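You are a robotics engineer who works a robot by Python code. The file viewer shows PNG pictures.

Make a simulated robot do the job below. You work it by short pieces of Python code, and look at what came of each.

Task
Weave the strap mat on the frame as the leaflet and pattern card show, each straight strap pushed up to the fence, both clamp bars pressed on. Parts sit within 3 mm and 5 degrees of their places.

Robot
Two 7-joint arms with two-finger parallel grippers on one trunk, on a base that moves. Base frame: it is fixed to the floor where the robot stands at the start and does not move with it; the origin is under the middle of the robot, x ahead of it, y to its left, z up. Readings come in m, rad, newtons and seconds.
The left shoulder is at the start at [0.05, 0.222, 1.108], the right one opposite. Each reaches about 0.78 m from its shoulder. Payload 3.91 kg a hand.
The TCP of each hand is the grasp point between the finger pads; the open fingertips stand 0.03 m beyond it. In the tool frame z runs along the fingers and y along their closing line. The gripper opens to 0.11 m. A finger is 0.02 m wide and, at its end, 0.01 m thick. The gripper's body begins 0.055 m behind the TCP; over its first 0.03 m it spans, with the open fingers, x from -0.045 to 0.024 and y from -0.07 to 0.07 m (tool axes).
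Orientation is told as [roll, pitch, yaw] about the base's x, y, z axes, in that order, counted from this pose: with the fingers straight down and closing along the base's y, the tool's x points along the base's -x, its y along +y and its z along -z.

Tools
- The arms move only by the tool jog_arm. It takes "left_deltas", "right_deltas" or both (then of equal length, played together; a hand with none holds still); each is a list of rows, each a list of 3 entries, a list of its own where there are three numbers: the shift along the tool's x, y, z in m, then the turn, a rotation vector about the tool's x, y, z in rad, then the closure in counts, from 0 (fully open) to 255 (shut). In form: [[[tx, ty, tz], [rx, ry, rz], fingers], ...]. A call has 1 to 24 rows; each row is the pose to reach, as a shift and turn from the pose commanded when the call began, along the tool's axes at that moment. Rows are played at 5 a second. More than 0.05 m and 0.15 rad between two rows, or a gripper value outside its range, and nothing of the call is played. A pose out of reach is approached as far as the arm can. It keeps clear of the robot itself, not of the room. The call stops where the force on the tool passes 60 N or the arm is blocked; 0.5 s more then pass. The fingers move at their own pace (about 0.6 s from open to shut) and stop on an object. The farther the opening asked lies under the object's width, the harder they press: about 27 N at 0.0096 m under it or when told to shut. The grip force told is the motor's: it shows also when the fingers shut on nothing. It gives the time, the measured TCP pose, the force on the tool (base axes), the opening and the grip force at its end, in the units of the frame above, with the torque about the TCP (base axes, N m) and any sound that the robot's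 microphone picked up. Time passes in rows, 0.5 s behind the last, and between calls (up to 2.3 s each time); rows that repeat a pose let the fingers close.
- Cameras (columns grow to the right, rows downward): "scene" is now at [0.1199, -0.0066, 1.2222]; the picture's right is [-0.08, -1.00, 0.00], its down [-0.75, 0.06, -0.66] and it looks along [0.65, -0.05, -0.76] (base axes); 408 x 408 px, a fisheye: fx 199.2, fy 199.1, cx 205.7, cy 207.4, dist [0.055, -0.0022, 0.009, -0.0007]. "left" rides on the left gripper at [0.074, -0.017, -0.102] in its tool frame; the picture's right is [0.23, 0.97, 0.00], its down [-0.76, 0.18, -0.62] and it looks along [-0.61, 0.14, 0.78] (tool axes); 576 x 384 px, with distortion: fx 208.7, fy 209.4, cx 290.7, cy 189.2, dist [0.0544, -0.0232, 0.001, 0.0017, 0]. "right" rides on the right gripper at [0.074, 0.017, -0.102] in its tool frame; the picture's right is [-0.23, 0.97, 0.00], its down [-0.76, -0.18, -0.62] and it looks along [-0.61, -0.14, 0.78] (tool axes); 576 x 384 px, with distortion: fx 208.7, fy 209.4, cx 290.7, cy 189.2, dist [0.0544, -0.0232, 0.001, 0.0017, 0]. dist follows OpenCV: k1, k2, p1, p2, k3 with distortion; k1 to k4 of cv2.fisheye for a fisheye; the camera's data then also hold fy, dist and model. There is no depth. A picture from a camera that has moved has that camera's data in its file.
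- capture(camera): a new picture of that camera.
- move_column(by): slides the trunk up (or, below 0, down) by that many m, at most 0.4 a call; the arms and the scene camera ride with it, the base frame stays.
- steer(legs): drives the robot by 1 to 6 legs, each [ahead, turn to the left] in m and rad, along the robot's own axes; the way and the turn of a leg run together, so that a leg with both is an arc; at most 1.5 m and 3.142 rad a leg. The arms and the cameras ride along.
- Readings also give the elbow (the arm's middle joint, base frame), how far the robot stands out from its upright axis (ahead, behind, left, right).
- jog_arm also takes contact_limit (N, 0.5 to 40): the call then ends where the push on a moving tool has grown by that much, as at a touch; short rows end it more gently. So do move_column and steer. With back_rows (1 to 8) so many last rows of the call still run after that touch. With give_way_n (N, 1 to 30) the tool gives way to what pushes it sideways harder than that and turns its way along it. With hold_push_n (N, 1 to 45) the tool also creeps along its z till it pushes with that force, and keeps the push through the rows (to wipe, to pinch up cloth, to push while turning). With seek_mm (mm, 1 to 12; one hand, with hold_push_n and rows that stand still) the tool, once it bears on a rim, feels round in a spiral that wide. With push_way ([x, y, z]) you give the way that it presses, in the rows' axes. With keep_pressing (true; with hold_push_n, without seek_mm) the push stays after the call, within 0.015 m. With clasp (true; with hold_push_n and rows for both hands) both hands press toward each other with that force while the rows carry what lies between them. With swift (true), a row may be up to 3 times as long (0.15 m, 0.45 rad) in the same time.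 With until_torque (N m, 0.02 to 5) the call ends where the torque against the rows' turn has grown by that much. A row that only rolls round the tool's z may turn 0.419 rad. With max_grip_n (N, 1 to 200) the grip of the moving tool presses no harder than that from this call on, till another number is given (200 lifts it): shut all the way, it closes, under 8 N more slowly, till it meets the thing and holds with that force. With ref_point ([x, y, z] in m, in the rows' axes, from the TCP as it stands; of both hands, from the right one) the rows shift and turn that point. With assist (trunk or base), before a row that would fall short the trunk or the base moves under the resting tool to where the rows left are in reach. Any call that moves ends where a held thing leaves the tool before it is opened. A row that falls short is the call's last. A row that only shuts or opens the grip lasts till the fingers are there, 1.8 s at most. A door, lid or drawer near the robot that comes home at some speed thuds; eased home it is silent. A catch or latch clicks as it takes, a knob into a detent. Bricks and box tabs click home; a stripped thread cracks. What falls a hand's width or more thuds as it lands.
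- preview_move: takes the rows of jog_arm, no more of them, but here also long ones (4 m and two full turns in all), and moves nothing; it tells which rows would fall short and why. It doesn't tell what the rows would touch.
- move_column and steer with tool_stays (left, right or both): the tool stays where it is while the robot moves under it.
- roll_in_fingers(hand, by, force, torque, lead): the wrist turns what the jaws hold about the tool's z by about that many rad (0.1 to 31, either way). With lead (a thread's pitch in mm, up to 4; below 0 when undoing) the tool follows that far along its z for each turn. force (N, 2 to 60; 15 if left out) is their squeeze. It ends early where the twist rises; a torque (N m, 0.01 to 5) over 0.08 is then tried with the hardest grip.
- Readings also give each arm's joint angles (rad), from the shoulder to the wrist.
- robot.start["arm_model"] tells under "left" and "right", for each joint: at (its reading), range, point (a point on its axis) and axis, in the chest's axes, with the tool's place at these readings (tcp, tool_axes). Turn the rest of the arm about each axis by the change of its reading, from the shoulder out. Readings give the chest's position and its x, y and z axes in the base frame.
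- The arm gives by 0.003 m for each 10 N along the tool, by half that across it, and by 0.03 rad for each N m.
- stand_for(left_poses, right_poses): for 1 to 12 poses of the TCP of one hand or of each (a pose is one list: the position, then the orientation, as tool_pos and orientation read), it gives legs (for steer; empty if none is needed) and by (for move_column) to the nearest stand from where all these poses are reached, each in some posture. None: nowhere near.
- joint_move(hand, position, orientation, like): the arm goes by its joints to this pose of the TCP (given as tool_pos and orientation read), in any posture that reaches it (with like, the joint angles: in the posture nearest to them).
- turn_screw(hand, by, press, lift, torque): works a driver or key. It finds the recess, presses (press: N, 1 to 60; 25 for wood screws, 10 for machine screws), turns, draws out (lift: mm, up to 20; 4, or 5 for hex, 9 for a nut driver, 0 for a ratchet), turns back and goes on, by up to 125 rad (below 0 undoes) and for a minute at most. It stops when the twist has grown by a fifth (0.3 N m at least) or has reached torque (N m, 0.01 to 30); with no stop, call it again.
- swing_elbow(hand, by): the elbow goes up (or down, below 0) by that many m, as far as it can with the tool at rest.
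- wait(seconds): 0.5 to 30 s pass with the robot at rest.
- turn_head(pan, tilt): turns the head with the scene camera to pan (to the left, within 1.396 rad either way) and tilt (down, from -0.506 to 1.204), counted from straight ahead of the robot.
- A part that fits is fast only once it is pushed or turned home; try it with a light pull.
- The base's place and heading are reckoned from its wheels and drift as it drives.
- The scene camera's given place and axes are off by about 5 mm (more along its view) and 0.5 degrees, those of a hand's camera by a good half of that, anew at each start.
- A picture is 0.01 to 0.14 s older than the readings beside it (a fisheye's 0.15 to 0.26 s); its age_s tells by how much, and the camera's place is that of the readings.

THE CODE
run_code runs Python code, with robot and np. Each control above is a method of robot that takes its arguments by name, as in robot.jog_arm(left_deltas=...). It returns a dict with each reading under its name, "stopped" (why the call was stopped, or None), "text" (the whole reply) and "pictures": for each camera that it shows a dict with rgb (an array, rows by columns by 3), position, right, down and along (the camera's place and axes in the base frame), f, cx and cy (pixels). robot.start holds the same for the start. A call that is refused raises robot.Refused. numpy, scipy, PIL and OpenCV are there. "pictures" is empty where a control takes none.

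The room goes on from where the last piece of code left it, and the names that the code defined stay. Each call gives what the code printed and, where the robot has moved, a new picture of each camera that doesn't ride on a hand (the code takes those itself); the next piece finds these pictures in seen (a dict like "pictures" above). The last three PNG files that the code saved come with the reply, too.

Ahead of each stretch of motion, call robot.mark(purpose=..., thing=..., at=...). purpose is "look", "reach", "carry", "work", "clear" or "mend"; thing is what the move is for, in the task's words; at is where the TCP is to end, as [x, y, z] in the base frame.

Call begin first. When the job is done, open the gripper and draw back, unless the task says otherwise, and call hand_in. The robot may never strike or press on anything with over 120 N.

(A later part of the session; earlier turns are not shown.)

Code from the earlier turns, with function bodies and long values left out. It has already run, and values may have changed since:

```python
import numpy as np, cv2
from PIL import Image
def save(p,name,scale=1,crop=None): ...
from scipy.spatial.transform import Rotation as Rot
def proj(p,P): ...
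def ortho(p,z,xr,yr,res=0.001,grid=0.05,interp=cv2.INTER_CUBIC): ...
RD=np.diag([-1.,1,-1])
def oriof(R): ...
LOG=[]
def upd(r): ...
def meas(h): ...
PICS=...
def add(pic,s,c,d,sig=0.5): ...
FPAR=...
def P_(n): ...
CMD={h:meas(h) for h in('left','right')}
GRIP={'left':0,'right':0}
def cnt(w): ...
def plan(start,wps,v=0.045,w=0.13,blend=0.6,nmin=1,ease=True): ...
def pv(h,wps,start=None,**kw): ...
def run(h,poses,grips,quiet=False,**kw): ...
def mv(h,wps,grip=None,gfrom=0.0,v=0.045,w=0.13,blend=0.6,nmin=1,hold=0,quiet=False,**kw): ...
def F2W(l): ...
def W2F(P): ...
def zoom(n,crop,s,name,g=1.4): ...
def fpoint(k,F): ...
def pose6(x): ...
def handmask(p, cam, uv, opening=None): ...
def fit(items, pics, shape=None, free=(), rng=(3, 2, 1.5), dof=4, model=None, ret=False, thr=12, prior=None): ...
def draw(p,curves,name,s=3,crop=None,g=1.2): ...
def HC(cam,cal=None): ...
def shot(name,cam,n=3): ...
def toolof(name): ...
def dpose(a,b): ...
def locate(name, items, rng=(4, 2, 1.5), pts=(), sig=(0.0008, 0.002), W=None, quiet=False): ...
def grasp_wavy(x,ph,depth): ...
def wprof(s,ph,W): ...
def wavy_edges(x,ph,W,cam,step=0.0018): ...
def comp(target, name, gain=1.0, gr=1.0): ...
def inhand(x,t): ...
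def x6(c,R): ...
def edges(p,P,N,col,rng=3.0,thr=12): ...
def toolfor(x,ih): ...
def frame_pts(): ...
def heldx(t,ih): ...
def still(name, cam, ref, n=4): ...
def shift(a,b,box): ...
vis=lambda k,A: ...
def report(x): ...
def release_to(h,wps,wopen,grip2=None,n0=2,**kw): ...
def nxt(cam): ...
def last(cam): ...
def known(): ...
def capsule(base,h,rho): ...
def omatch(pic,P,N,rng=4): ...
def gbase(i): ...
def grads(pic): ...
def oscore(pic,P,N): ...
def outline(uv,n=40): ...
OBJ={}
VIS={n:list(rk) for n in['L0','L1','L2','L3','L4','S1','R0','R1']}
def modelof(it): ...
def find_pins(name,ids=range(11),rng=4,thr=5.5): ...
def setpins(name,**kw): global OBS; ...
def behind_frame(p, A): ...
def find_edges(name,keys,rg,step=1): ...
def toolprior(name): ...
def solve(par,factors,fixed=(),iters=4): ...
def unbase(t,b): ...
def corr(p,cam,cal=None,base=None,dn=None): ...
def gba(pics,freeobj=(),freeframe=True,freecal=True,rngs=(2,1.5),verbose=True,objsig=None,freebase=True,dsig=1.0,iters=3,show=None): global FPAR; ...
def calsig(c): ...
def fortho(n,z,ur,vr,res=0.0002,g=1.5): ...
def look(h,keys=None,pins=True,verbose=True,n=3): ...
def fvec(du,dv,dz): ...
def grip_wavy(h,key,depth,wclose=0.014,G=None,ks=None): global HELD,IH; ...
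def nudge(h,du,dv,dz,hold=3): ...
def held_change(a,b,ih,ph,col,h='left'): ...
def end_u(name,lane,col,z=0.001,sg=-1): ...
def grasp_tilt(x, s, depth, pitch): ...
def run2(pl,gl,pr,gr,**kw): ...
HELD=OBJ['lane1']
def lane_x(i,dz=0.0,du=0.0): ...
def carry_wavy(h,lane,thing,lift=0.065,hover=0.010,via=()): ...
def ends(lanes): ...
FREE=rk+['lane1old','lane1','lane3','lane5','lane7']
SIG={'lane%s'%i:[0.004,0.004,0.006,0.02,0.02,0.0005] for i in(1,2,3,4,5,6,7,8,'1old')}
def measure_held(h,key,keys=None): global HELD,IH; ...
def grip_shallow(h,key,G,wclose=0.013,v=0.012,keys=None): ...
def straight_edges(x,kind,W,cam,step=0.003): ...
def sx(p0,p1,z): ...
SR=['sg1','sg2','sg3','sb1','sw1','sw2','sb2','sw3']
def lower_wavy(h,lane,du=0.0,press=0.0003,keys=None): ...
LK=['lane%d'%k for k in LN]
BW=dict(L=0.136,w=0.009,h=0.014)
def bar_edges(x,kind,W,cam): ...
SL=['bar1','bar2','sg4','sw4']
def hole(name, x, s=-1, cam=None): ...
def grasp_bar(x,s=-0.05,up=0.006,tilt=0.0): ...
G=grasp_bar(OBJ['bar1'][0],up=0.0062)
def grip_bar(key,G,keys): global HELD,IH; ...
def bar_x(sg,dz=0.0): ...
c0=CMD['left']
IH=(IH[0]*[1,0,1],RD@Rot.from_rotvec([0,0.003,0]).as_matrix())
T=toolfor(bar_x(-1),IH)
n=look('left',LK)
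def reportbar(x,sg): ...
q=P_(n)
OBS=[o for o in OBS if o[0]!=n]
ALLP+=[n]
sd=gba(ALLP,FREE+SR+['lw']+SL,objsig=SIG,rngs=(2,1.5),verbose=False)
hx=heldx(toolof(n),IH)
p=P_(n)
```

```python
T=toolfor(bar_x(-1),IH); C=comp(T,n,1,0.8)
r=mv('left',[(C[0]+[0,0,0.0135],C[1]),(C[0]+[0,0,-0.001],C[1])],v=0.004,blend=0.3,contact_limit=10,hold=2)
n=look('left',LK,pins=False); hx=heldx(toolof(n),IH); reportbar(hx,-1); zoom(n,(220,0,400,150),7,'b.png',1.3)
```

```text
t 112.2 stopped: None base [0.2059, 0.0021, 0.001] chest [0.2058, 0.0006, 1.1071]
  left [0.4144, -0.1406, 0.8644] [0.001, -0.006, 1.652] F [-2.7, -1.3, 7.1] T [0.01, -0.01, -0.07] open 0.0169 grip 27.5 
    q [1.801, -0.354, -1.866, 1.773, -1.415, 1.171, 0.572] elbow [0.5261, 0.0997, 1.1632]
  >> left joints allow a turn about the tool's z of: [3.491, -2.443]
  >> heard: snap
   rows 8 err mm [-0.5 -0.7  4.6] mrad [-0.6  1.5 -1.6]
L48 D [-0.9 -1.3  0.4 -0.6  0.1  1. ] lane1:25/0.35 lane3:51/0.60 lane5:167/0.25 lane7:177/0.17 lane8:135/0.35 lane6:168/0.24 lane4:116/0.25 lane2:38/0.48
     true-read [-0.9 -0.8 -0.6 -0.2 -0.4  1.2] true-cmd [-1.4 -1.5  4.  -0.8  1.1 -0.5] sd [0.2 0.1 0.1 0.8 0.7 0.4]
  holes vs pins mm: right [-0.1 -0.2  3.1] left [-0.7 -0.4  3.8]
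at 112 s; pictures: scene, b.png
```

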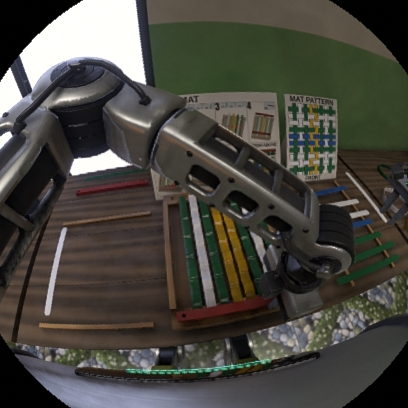

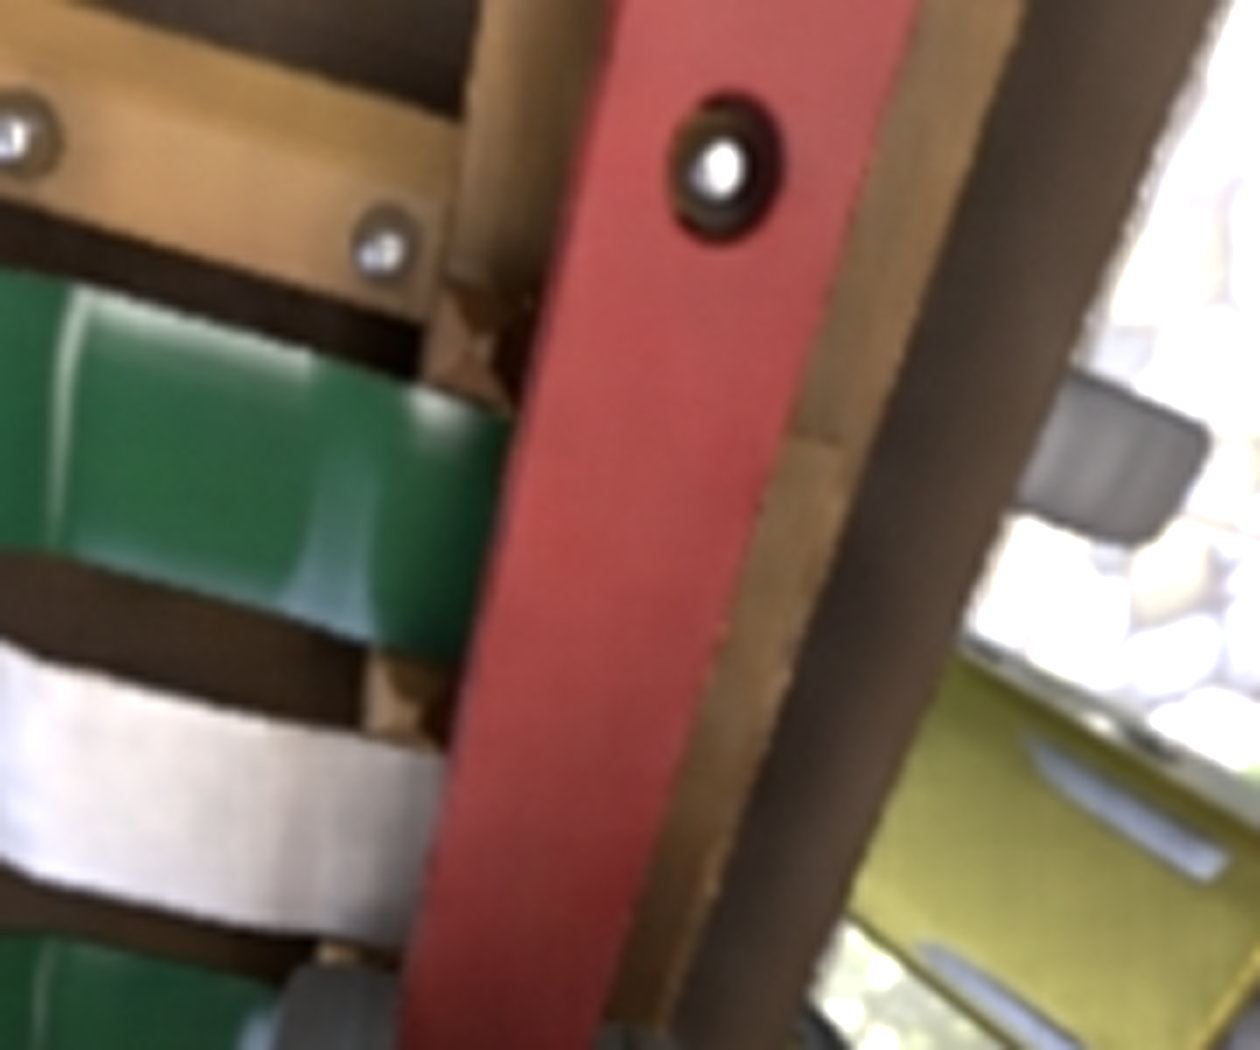

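```python
c0=CMD['left']; robot.mark(purpose='work',thing='front clamp bar, press home and try with a light pull',at=c0[0].tolist())
r=mv('left',[(c0[0]+[0.0004,0.0002,-0.005],c0[1])],v=0.003,hold=2)
n=look('left',LK,pins=False); hx=heldx(toolof(n),IH); reportbar(hx,-1); zoom(n,(220,0,400,150),7,'b.png',1.3)
```

```text
t 113.3 stopped: None base [0.2059, 0.0021, 0.001] chest [0.2068, 0.0006, 1.1073]
  left [0.4145, -0.1406, 0.8643] [0.003, -0.006, 1.652] F [-4.9, 0.6, 19.3] T [0.06, 0.14, -0.05] open 0.0169 grip 27.4 
    q [1.799, -0.354, -1.866, 1.768, -1.414, 1.173, 0.569] elbow [0.5218, 0.1017, 1.1629]
  >> left joints allow a turn about the tool's z of: [3.491, -2.443]
   rows 5 err mm [-0.8 -0.9  9.5] mrad [-0.8  3.5 -1.6]
L49 D [-0.1 -0.9  0.  -0.5 -0.2  2.1] lane1:25/0.44 lane3:51/0.61 lane5:165/0.25 lane7:175/0.16 lane8:133/0.36 lane6:168/0.25 lane4:115/0.22 lane2:37/0.36
     true-read [-1.  -0.8 -0.5 -0.3  0.1  1.4] true-cmd [-1.8 -1.7  9.  -1.1  3.6 -0.3] sd [0.2 0.1 0.1 0.8 0.7 0.4]
  holes vs pins mm: right [-0.2 -0.2  3.1] left [-0.8 -0.4  3.8]
at 113 s; pictures: scene, b.png
```

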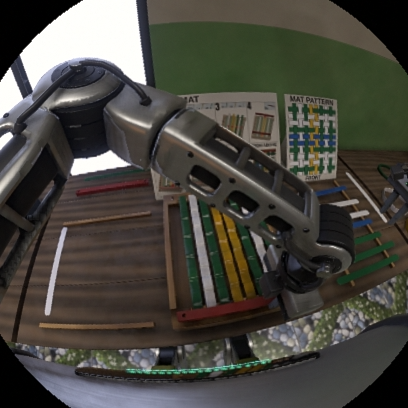

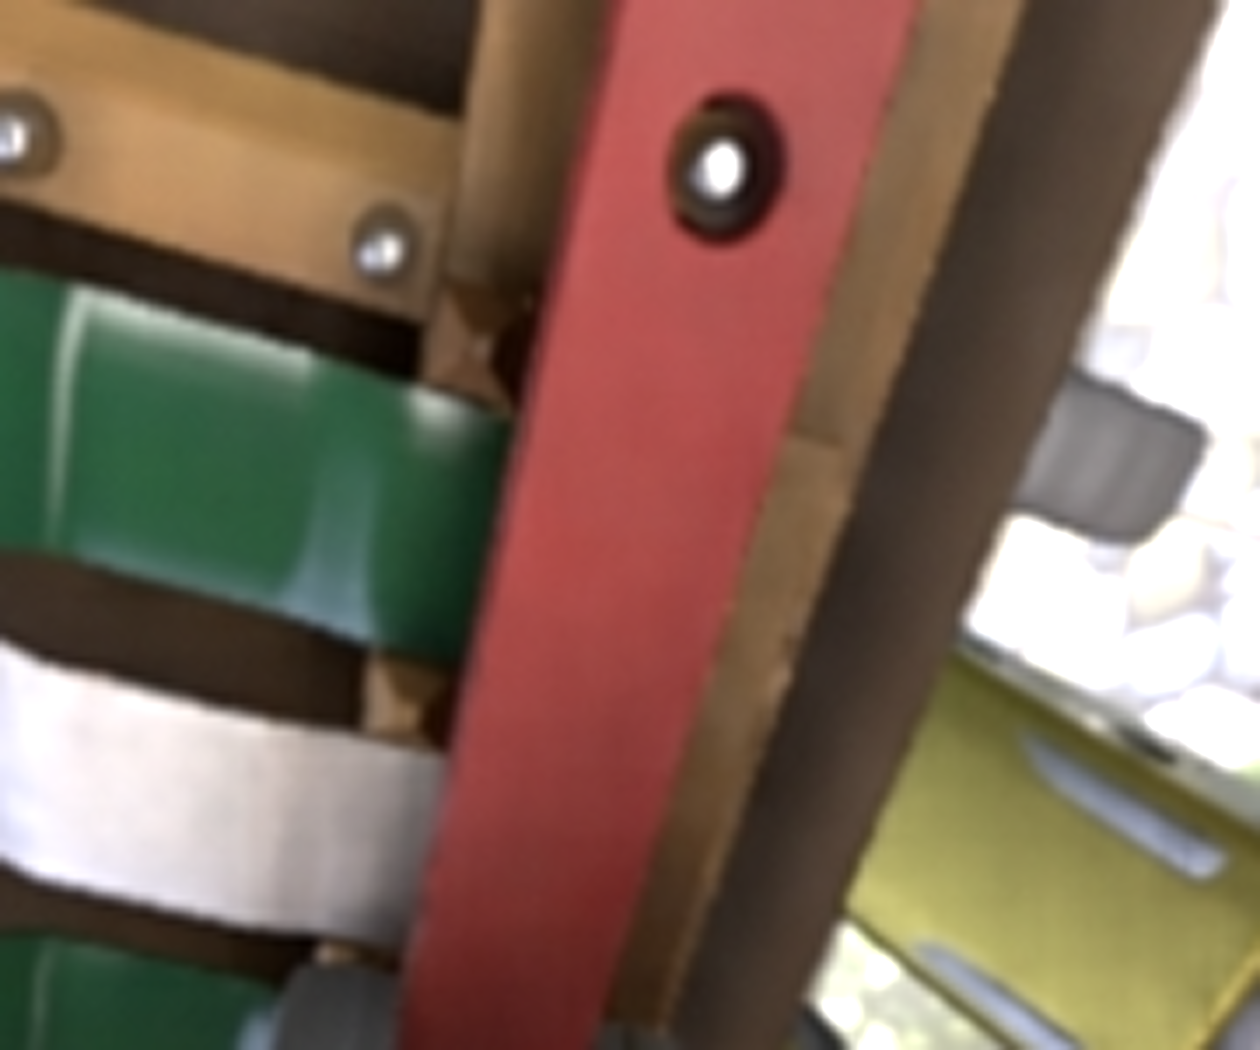

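```python
import inspect
c0=CMD['left']; z0=meas('left')[0][2]
robot.mark(purpose='work',thing='front clamp bar',at=list(map(float,c0[0]+[0,0,0.012])))
r=mv('left',[(c0[0]+[0,0,0.012],c0[1])],v=0.004,hold=3)
print('dz',meas('left')[0][2]-z0)
n=look('left',LK,pins=False); hx=heldx(toolof(n),IH); reportbar(hx,-1)
save(P_(n)['rgb'] if False else PICS[n][0]['rgb'],'a') if False else None
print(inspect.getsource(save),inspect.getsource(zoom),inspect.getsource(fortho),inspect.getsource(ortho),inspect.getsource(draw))
```

```text
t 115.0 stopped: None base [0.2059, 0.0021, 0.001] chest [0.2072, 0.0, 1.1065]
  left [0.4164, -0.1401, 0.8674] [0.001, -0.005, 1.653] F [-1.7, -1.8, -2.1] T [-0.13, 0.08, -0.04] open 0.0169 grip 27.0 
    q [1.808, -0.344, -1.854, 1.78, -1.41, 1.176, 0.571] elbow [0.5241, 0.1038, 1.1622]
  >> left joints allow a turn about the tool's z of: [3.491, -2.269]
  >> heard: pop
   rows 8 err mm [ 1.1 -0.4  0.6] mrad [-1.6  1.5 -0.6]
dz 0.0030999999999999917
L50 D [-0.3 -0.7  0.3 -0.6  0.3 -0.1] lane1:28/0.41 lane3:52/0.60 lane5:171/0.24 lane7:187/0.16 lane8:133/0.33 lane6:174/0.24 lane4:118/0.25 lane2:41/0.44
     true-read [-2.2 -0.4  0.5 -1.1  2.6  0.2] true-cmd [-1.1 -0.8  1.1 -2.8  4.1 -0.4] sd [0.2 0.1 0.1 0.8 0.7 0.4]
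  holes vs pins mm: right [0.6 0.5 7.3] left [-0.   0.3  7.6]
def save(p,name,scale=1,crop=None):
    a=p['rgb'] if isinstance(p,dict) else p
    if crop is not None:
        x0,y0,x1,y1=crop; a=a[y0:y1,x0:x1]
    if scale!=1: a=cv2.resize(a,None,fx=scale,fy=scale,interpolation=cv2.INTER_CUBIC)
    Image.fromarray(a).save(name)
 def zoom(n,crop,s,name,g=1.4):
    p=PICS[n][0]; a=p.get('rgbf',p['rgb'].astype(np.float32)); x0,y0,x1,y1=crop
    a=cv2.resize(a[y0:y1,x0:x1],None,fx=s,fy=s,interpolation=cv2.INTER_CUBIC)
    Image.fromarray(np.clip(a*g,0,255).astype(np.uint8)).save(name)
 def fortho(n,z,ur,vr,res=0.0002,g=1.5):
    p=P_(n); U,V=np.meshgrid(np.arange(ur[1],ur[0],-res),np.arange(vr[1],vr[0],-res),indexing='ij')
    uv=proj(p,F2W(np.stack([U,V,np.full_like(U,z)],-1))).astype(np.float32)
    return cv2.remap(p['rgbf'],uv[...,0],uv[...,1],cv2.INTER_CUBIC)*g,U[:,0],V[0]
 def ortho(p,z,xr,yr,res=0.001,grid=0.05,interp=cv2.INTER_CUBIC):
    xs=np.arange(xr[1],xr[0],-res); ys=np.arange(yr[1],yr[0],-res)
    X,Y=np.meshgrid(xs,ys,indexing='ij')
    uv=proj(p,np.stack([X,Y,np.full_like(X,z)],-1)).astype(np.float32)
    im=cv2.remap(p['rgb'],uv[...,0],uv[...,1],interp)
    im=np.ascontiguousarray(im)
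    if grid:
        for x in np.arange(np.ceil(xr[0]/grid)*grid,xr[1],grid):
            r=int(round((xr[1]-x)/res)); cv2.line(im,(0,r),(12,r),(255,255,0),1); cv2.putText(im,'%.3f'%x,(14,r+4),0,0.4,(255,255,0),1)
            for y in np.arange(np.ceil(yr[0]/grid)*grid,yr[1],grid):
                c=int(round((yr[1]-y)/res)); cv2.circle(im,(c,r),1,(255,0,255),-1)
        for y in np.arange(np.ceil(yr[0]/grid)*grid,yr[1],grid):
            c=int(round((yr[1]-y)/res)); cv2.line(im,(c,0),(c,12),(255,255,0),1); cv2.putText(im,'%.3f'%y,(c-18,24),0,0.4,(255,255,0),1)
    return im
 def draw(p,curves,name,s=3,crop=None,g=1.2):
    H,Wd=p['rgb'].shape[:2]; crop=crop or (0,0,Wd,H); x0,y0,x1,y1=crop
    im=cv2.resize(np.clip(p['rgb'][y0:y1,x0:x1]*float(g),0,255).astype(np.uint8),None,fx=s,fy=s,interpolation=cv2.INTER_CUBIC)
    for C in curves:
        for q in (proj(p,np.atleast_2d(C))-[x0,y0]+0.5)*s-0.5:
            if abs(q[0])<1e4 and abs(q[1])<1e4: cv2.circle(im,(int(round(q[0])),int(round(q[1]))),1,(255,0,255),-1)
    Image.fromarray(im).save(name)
at 115 s; pictures: scene
```

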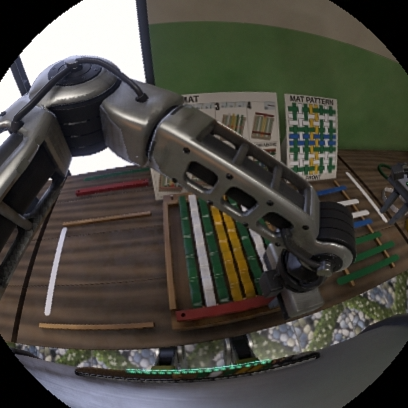

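```python
for l in LOG[-9:]: print(l[0],l[1],'cmd z %.4f'%l[2][0][2],'meas z %.4f'%l[3][0][2],'F',l[4])
print(FPAR)
for k in ['L46','L47','L48','L49','L50']:
    if k in PICS:
        print(k); reportbar(heldx(toolof(k),IH),-1)
zoom('L50',(0,0,576,384),2,'a.png',1.3); zoom('L49',(0,0,576,384),2,'b.png',1.3)
```

```text
98.7 right cmd z 0.8675 meas z 0.8684 F [0.0, 0.3, -0.3]
100.0 right cmd z 0.8543 meas z 0.8540 F [-0.2, 0.3, 0.0]
103.9 right cmd z 0.9300 meas z 0.9282 F [-0.3, -0.1, -0.3]
105.1 left cmd z 0.8365 meas z 0.8344 F [-0.7, -0.4, 0.2]
106.7 left cmd z 0.8178 meas z 0.8174 F [1.6, -0.4, -0.2]
110.5 left cmd z 0.8802 meas z 0.8816 F [0.5, -0.6, -0.2]
112.2 left cmd z 0.8598 meas z 0.8644 F [-2.7, -1.3, 7.1]
113.3 left cmd z 0.8548 meas z 0.8643 F [-4.9, 0.6, 19.3]
115.0 left cmd z 0.8668 meas z 0.8674 F [-1.7, -1.8, -2.1]
{'x': np.float64(0.5659442472171797), 'y': np.float64(-0.07969096518440077), 'yaw': np.float64(0.07994947122934082), 'z': np.float64(0.8234965383267269), 'pitch': np.float64(0.027035885486604693), 'gp': np.float64(0.027065623604279207), 'gv': np.float64(-0.11261764066384822), 'gz': np.float64(0.0008149595678452933), 'pu': np.float64(0.14327365829872418), 'pz': np.float64(0.0022353694317674643), 'pv': np.float64(-6.076612771273391e-05), 'cu': np.float64(0.1566400470139564), 'cv': np.float64(0.12250905554186557), 'cz': np.float64(0.010362223912539489), 'ri': np.float64(0.13933385828324243), 'ro': np.float64(0.17621808704700498), 'vl': np.float64(0.1478447849051977), 'vr': np.float64(0.13587464924912193), 'li': np.float64(0.1641933101855463), 'lv': np.float64(0.10795005600200189), 'lz': np.float64(0.0007980616380869534), 'fi': np.float64(0.13604332139536604), 'fz': np.float64(0.008349170624059293), 'flz': np.float64(-0.013159141692281306), 'gi':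 np.float64(-0.10710026459390645), 'tz': np.float64(0.030092981023932368), 'tw': np.float64(0.009707873244623216), 'to': np.float64(0.0010228065379638159)}
L46
  holes vs pins mm: right [358.3 342.3 -43.5] left [367.  341.9 -43.1]
L47
  holes vs pins mm: right [-1.5 -1.  21.5] left [-0.6 -1.3 20.5]
L48
  holes vs pins mm: right [-0.1 -0.2  3.1] left [-0.7 -0.4  3.8]
L49
  holes vs pins mm: right [-0.2 -0.2  3.1] left [-0.8 -0.4  3.8]
L50
  holes vs pins mm: right [0.6 0.5 7.3] left [-0.   0.3  7.6]
at 115 s; pictures: a.png, b.png
```

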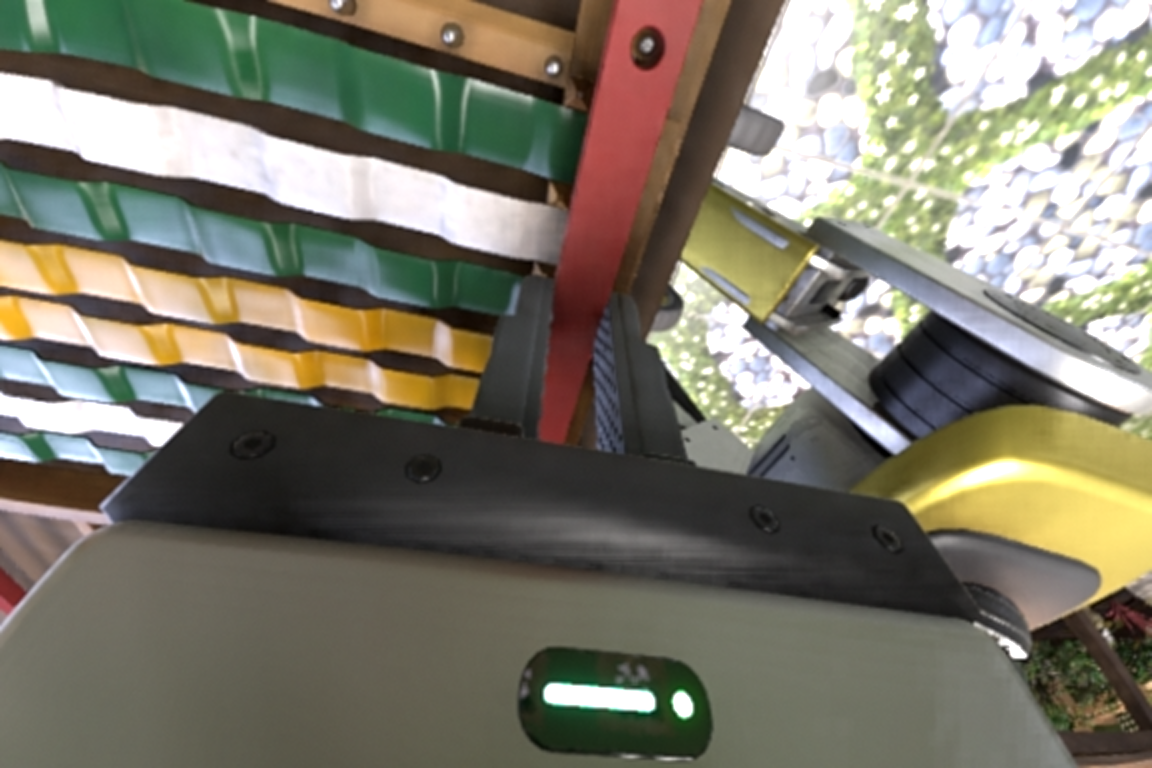

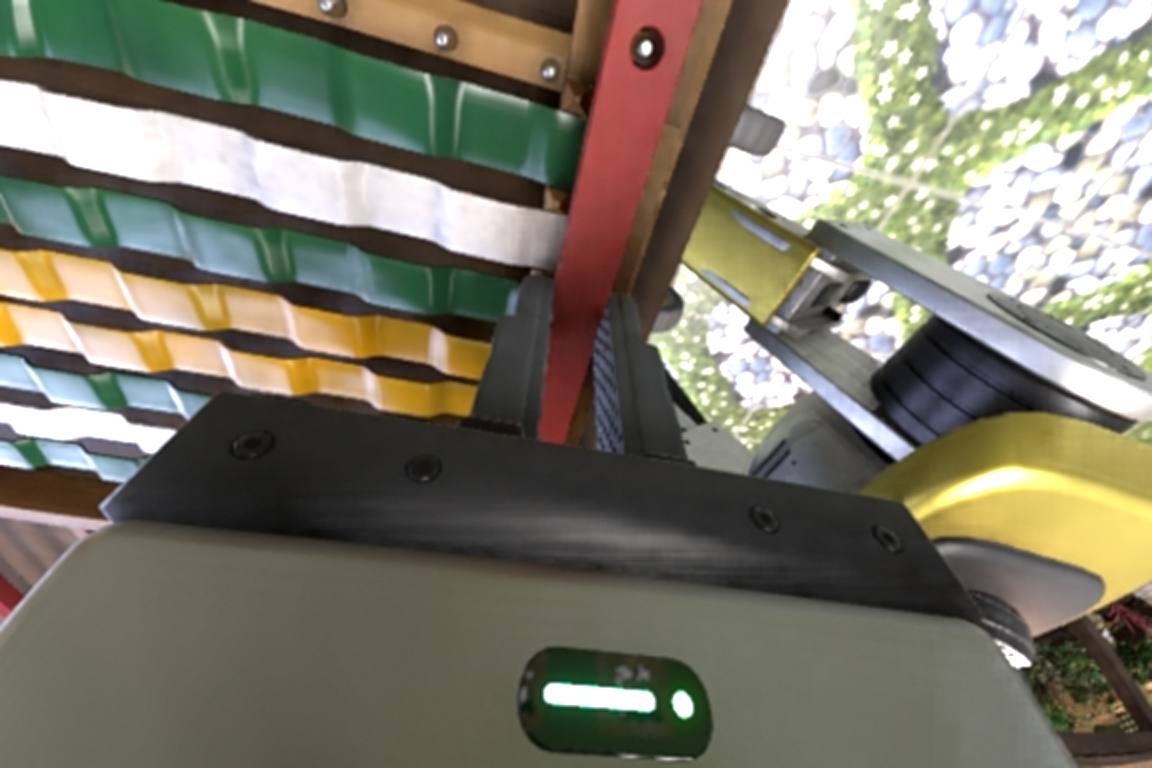

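```python
print([ (k,np.round(W2F(P_(k)['position']),3)) for k in PICS if PICS[k][2]==1 and PICS[k][1]!='scene' and np.linalg.norm(W2F(P_(k)['position'])[:2])<0.3])
def crop_at(n,P,half=22,s=12,marks=(),g=1.5):
    p=P_(n); c=proj(p,np.atleast_2d(P))[0]; x0,y0=int(c[0])-half,int(c[1])-half
    a=PICS[n][0]['rgbf']; a=cv2.copyMakeBorder(a,100,100,100,100,cv2.BORDER_CONSTANT)[y0+100:y0+100+2*half,x0+100:x0+100+2*half]
    im=np.ascontiguousarray(np.clip(cv2.resize(a,None,fx=s,fy=s,interpolation=cv2.INTER_CUBIC)*g,0,255).astype(np.uint8))
    for M in marks:
        for q in (proj(p,np.atleast_2d(M))-[x0,y0]+0.5)*s-0.5: cv2.circle(im,(int(round(q[0])),int(round(q[1]))),2,(255,0,255),-1)
    cv2.putText(im,n,(5,20),0,0.7,(255,255,0),2)
    return im
```

```text
[('L1', array([0.038, 0.129, 0.395])), ('R1', array([-0.133, -0.14 ,  0.321])), ('L2', array([0.068, 0.053, 0.177])), ('L3', array([-0.178,  0.123,  0.189])), ('L6', array([-0.086,  0.078,  0.143])), ('R2', array([-0.133, -0.139,  0.321])), ('L7', array([-0.086,  0.079,  0.129])), ('R3', array([-0.133, -0.139,  0.321])), ('R4', array([-0.132, -0.14 ,  0.321])), ('L10', array([-0.085,  0.025,  0.142])), ('L11', array([-0.084,  0.025,  0.128])), ('R5', array([-0.133, -0.14 ,  0.32 ])), ('L12', array([-0.085,  0.026,  0.127])), ('R6', array([-0.133, -0.14 ,  0.32 ])), ('L13', array([-0.181,  0.038,  0.16 ])), ('R7', array([-0.133, -0.14 ,  0.32 ])), ('L14', array([-0.093,  0.184,  0.124])), ('L15', array([-0.091,  0.184,  0.094])), ('L16', array([-0.083, -0.028,  0.139])), ('L17', array([-0.084, -0.028,  0.127])), ('L18', array([-0.084, -0.028,  0.127])), ('R8', array([-0.133, -0.14 ,  0.32 ])), ('L19', array([-0.082, -0.029,  0.126])), ('L20', array([-0.088,  0.269,  0.124])), ('L21', array([-0.089,  0.269,  0.095])),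 ('L22', array([-0.084, -0.081,  0.141])), ('L23', array([-0.083, -0.083,  0.126])), ('L24', array([-0.085, -0.082,  0.126])), ('L25', array([-0.085,  0.082,  0.14 ])), ('L26', array([-0.084,  0.08 ,  0.128])), ('L27', array([-0.083,  0.08 ,  0.127])), ('L28', array([-0.061,  0.234,  0.117])), ('L29', array([-0.061,  0.233,  0.097])), ('L30', array([-0.062,  0.233,  0.097])), ('L31', array([-0.057, -0.109,  0.138])), ('L32', array([-0.057, -0.109,  0.131])), ('L33', array([-0.056, -0.11 ,  0.132])), ('L37', array([-0.057, -0.055,  0.143])), ('L38', array([-0.058, -0.055,  0.132])), ('L42', array([-0.058, -0.001,  0.142])), ('L43', array([-0.059, -0.001,  0.131])), ('R13', array([-0.   ,  0.046,  0.167])), ('R14', array([-0.002,  0.046,  0.154])), ('L47', array([-0.143, -0.122,  0.16 ])), ('L48', array([-0.142, -0.122,  0.141])), ('L49', array([-0.142, -0.122,  0.141])), ('L50', array([-0.141, -0.121,  0.146]))]
at 115 s; pictures: none, as the robot has not moved
```

```python
ims=[]
for n,sg,v in [('L43',-1,-0.081),('L38',-1,-0.108),('L33',-1,-0.108),('L24',-1,-0.108),('R14',1,0.081),('L27',-1,0.027)]:
    P=F2W(np.array([[sg*0.1433,v,z] for z in(0,0.003,0.006,0.009,0.012)]))
    ims.append(crop_at(n,P[1],20,12,[P]))
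Image.fromarray(np.vstack([np.hstack(ims[:3]),np.hstack(ims[3:])])).save('a.png')
```

```text
Traceback (most recent call last):
  File "code93", line 4, in <module>
    ims.append(crop_at(n,P[1],20,12,[P]))
               ~~~~~~~^^^^^^^^^^^^^^^^^^
  File "code92", line 5, in crop_at
    im=np.ascontiguousarray(np.clip(cv2.resize(a,None,fx=s,fy=s,interpolation=cv2.INTER_CUBIC)*g,0,255).astype(np.uint8))
                                    ~~~~~~~~~~^^^^^^^^^^^^^^^^^^^^^^^^^^^^^^^^^^^^^^^^^^^^^^^^
cv2.error: OpenCV(4.12.0) /io/opencv/modules/imgproc/src/resize.cpp:4208: error: (-215:Assertion failed) !ssize.empty() in function 'resize'
at 115 s; pictures: none, as the robot has not moved
```

```python
c=[]
for n in PICS:
    if PICS[n][1]=='scene' or PICS[n][2]!=1: continue
    p=P_(n)
    if np.linalg.norm(W2F(p['position'])[:2])>0.3: continue
    for sg in(1,-1):
        for k in range(9):
            v=(k-4)*0.027; P=F2W(np.array([[sg*0.1433,v,z] for z in(0,0.012)]))
            if ((P-p['position'])@p['along']).min()<0.03: continue
            q=proj(p,P)
            if (q>[15,15]).all() and (q<[561,369]).all() and not handmask(p,PICS[n][1],q).any(): c.append((np.linalg.norm(q[0]-q[1]),n,sg,v))
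c.sort(reverse=True); print(c[:14])
ims=[]
seenn=set()
for _,n,sg,v in c:
    if n in seenn: continue
    seenn.add(n)
    P=F2W(np.array([[sg*0.1433,v,z] for z in(0,0.003,0.006,0.009,0.012)]))
    ims.append(crop_at(n,P[1],22,11,[P]))
    if len(ims)==6: break
Image.fromarray(np.vstack([np.hstack(ims[:3]),np.hstack(ims[3:])])).save('a.png')
```

```text
[(np.float64(18.436462660895266), 'R14', -1, -0.108), (np.float64(17.280067722853754), 'L13', -1, -0.108), (np.float64(16.744902268077155), 'R14', -1, -0.081), (np.float64(16.504945060151165), 'R13', -1, -0.108), (np.float64(15.493471112515435), 'L13', -1, -0.081), (np.float64(14.374116466545875), 'L2', 1, -0.108), (np.float64(14.014656485950235), 'L3', -1, -0.027), (np.float64(12.397136398680303), 'L2', 1, -0.081), (np.float64(12.108750039295868), 'L13', -1, -0.054), (np.float64(11.908926968873438), 'L3', -1, 0.0), (np.float64(10.25618903436208), 'L2', 1, -0.054), (np.float64(9.23453838571393), 'L3', -1, 0.027), (np.float64(8.739609358437104), 'L13', -1, -0.027), (np.float64(8.382952911971644), 'L2', 1, -0.027)]
at 115 s; pictures: a.png
```

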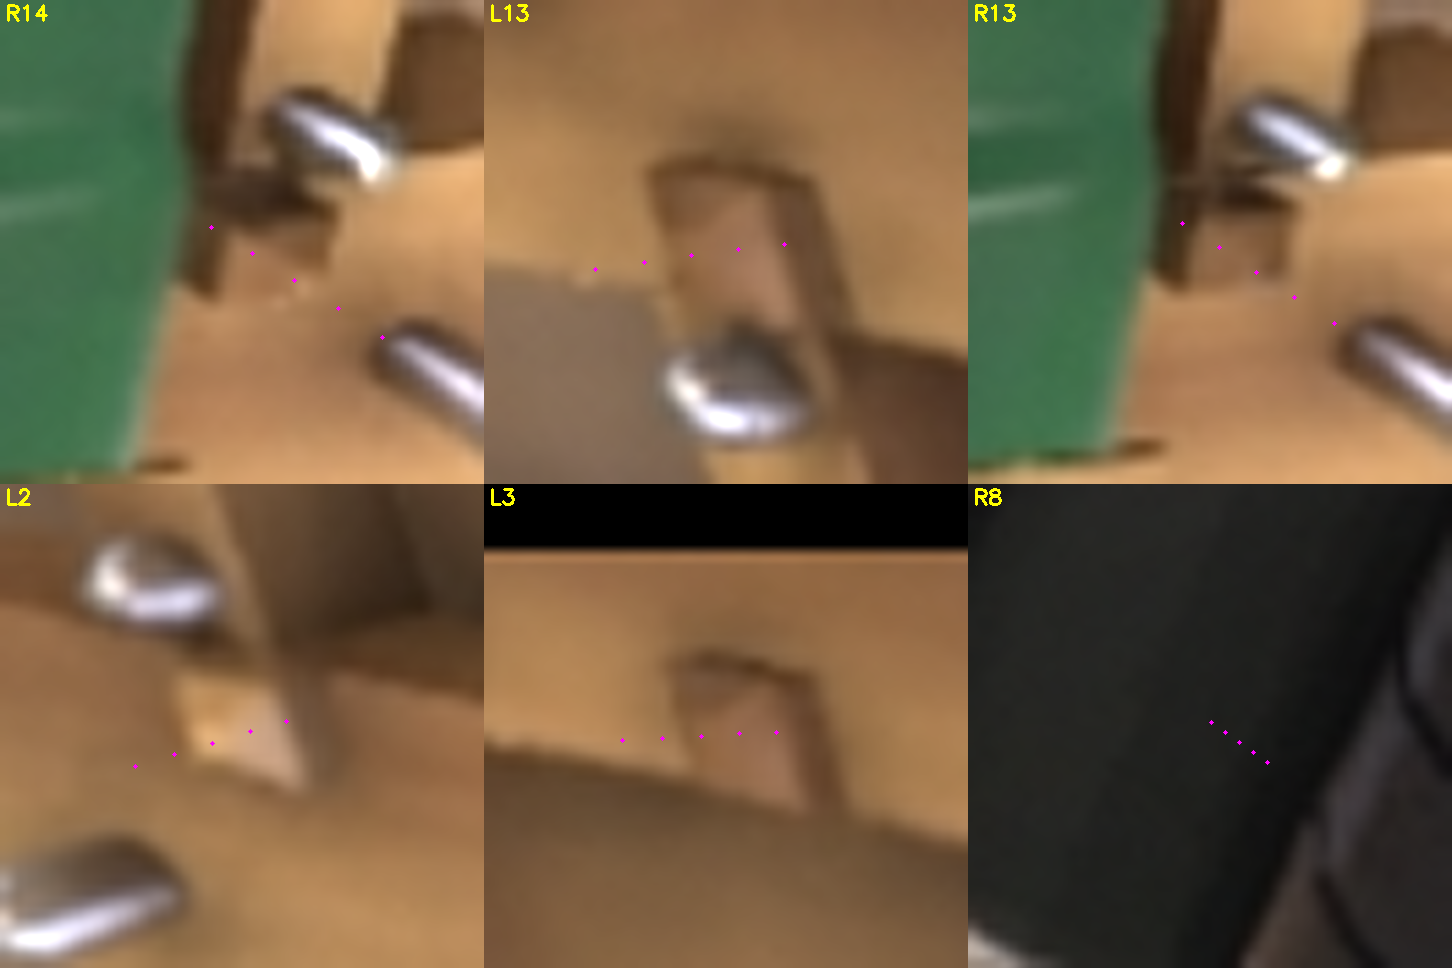

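```python
c0=CMD['left']
T=toolfor(bar_x(-1,0.0013),IH)
robot.mark(purpose='mend',thing='front clamp bar',at=list(map(float,T[0])))
r=mv('left',[(c0[0]+[0,0,0.0075],c0[1])],v=0.006,hold=1)
n=look('left',LK,pins=False); reportbar(heldx(toolof(n),IH),-1)
C=comp(T,n,1,0.8); print(dpose(C,CMD['left']))
```

```text
t 115.8 stopped: None base [0.2059, 0.0021, 0.003] chest [0.2074, 0.0003, 1.1066]
  left [0.4168, -0.1387, 0.8747] [-0.002, -0.009, 1.654] F [0.3, -0.4, -0.4] T [-0.03, 0.01, -0.02] open 0.0169 grip 26.7 
    q [1.82, -0.337, -1.836, 1.784, -1.395, 1.194, 0.567] elbow [0.524, 0.1065, 1.1695]
  >> left joints allow a turn about the tool's z of: [3.491, -2.269]
   rows 3 err mm [1.5 1.  0.4] mrad [ 2.6 -1.2  0.3]
L51 D [ 0.8 -1.4  0.4  0.4  0.6 -1.1] lane1:34/0.54 lane3:69/0.61 lane5:180/0.26 lane7:192/0.13 lane8:132/0.29 lane6:184/0.23 lane4:181/0.17 lane2:49/0.23
     true-read [-1.4 -0.7  0.7 -1.4  2.   1.6] true-cmd [0.1 0.3 1.1 1.2 0.8 1.9] sd [0.2 0.1 0.1 0.8 0.7 0.4]
  holes vs pins mm: right [ 2.2  1.7 14.5] left [ 1.   1.5 15.7]
[ -1.7  -1.6 -11.8  -4.5  -0.4  -4.4]
at 116 s; pictures: scene
```

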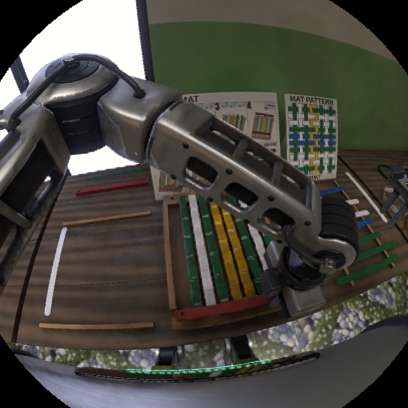

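```python
c0=CMD['left']; Cx=c0[0]+0.85*(C[0]-c0[0]); 
p1=np.array([Cx[0],Cx[1],c0[0][2]-0.001]); p2=np.array([Cx[0],Cx[1],C[0][2]+0.002]); p3=np.array([Cx[0],Cx[1],C[0][2]-0.001])
r=mv('left',[(p1,C[1],0.002),(p2,C[1],0.004),(p3,C[1],0.001)],hold=2,contact_limit=14)
n=look('left',LK,pins=False); reportbar(heldx(toolof(n),IH),-1)
```

```text
t 117.9 stopped: None base [0.2059, 0.0021, 0.001] chest [0.2072, 0.0002, 1.1066]
  left [0.4146, -0.1407, 0.8632] [0.001, -0.003, 1.645] F [0.9, -0.8, 4.2] T [0.18, 0.05, 0.03] open 0.0169 grip 27.9 
    q [1.801, -0.353, -1.864, 1.777, -1.419, 1.171, 0.571] elbow [0.522, 0.1026, 1.1614]
  >> left joints allow a turn about the tool's z of: [3.491, -2.443]
  >> heard: snap
   rows 10 err mm [0.7 0.3 1.7] mrad [ 0.9  1.7 -4.2]
L52 D [ 0.2  0.   0.8 -1.3 -0.7  2.2] lane1:25/0.37 lane3:49/0.57 lane5:167/0.28 lane7:177/0.15 lane8:132/0.37 lane6:169/0.23 lane4:115/0.26 lane2:37/0.44
     true-read [-1.4 -0.6  0.7  0.3  0.9  2. ] true-cmd [-0.7 -0.3  2.4  1.2  2.6 -2.2] sd [0.2 0.1 0.1 0.8 0.7 0.4]
  holes vs pins mm: right [-0.9 -0.2  3.3] left [ 0.  -0.4  3.4]
at 118 s; pictures: scene
```

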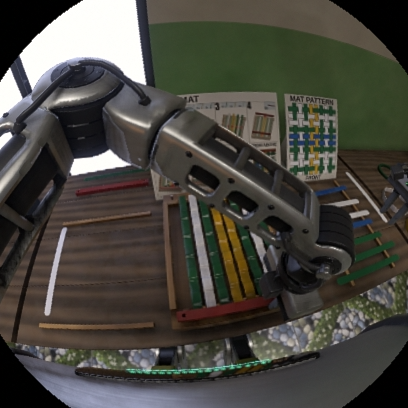

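```python
c0=CMD['left']
robot.mark(purpose='work',thing='front clamp bar',at=list(map(float,meas('left')[0])))
r=mv('left',[(c0[0]+[0,0,-0.008],c0[1])],v=0.004,hold=2)
r=mv('left',[(c0[0]+[0,0,0.0015],c0[1])],v=0.004,hold=3)
n=look('left',LK,pins=False); reportbar(heldx(toolof(n),IH),-1)
```

```text
t 119.2 stopped: None base [0.2059, 0.0021, 0.001] chest [0.2058, 0.0003, 1.1064]
  left [0.414, -0.1408, 0.8625] [0.0, 0.002, 1.646] F [0.7, 3.4, 22.8] T [0.07, -0.02, -0.01] open 0.0169 grip 26.7 
    q [1.799, -0.353, -1.866, 1.777, -1.426, 1.166, 0.574] elbow [0.5222, 0.101, 1.1654]
  >> left joints allow a turn about the tool's z of: [3.491, -2.443]
   rows 6 err mm [0.1 0.2 9. ] mrad [-4.   0.3 -3.2]
t 120.7 stopped: None base [0.2059, 0.0021, 0.001] chest [0.207, 0.0011, 1.1072]
  left [0.414, -0.1407, 0.8626] [0.0, 0.004, 1.646] F [-0.2, 0.7, -3.0] T [-0.1, -0.08, 0.01] open 0.0169 grip 27.3 
    q [1.801, -0.349, -1.866, 1.782, -1.428, 1.164, 0.576] elbow [0.5222, 0.101, 1.1654]
  >> left joints allow a turn about the tool's z of: [3.491, -2.269]
   rows 7 err mm [ 0.1  0.3 -0.4] mrad [-6.   0.1 -3.2]
L53 D [-0.5 -0.1  0.4 -0.5  0.8  1.1] lane1:25/0.54 lane3:51/0.63 lane5:165/0.24 lane7:176/0.18 lane8:135/0.37 lane6:169/0.26 lane4:114/0.20 lane2:34/0.40
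     true-read [-0.9 -0.5  0.5  0.2  0.   1.4] true-cmd [-0.7 -0.2  0.1 -5.8  0.2 -1.9] sd [0.2 0.1 0.1 0.8 0.7 0.4]
  holes vs pins mm: right [-0.8 -0.4  3.1] left [-0.  -0.6  1.4]
at 121 s; pictures: scene
```

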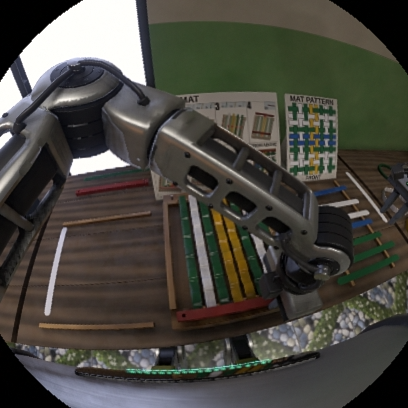

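```python
for k in ['L47','L48','L49','L50','L51','L52','L53']:
    hx=heldx(toolof(k),IH); hc,d=hole(k,hx,-1)
    X,_=fit({'b':[hx,'bar',HELD[2]]},[k],shape=BW,dof=[0,2,3,4],model=bar_edges,prior=[0.002,0.002,0.002,0.02,0.02,0.02])
    print(k,'hole',np.round(hc*1000,2),round(d*1000,2)); reportbar(X['b'],-1)
n=nxt('scene'); still(n,'scene','S4',6)
hx=heldx(toolof('L53'),IH)
A,B,N=bar_edges(hx,'bar',BW,P_(n)['position'])
draw(P_(n),[A[::3]],'a.png',9,(160,270,310,345),1.6)
zoom('L53',(200,0,400,230),5,'b.png',1.4)
```

```text
fit: {'L47': (58, 0.18)} {}
L47 hole [-122.62    0.29] 7.64
  holes vs pins mm: right [-1.7 -1.2 20.8] left [-1.3 -1.4 16.7]
fit: {'L48': (59, 0.07)} {}
L48 hole [-122.6     0.48] 7.73
  holes vs pins mm: right [-0.7 -0.3  1.4] left [-1.  -0.6 -0.6]
fit: {'L49': (57, 0.06)} {}
L49 hole [-122.6    0.5] 7.76
  holes vs pins mm: right [-0.8 -0.2  1.2] left [-0.6 -0.5  1.3]
fit: {'L50': (57, 0.06)} {}
L50 hole [-122.6     0.63] 7.63
  holes vs pins mm: right [-0.1  0.5  5.8] left [0.5 0.3 6.2]
fit: {'L51': (58, 0.05)} {}
L51 hole [-122.6     0.51] 7.73
  holes vs pins mm: right [ 1.6  1.6 13.2] left [ 1.3  1.4 12.7]
fit: {'L52': (58, 0.21)} {}
L52 hole [-122.62    0.38] 7.77
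  holes vs pins mm: right [-1.5 -0.3  1.3] left [-0.2 -0.5  0.4]
fit: {'L53': (57, 0.18)} {}
L53 hole [-122.55    0.46] 7.77
  holes vs pins mm: right [-1.5 -0.3  1.3] left [-0.2 -0.6 -0.1]
at 121 s; pictures: a.png, b.png
```

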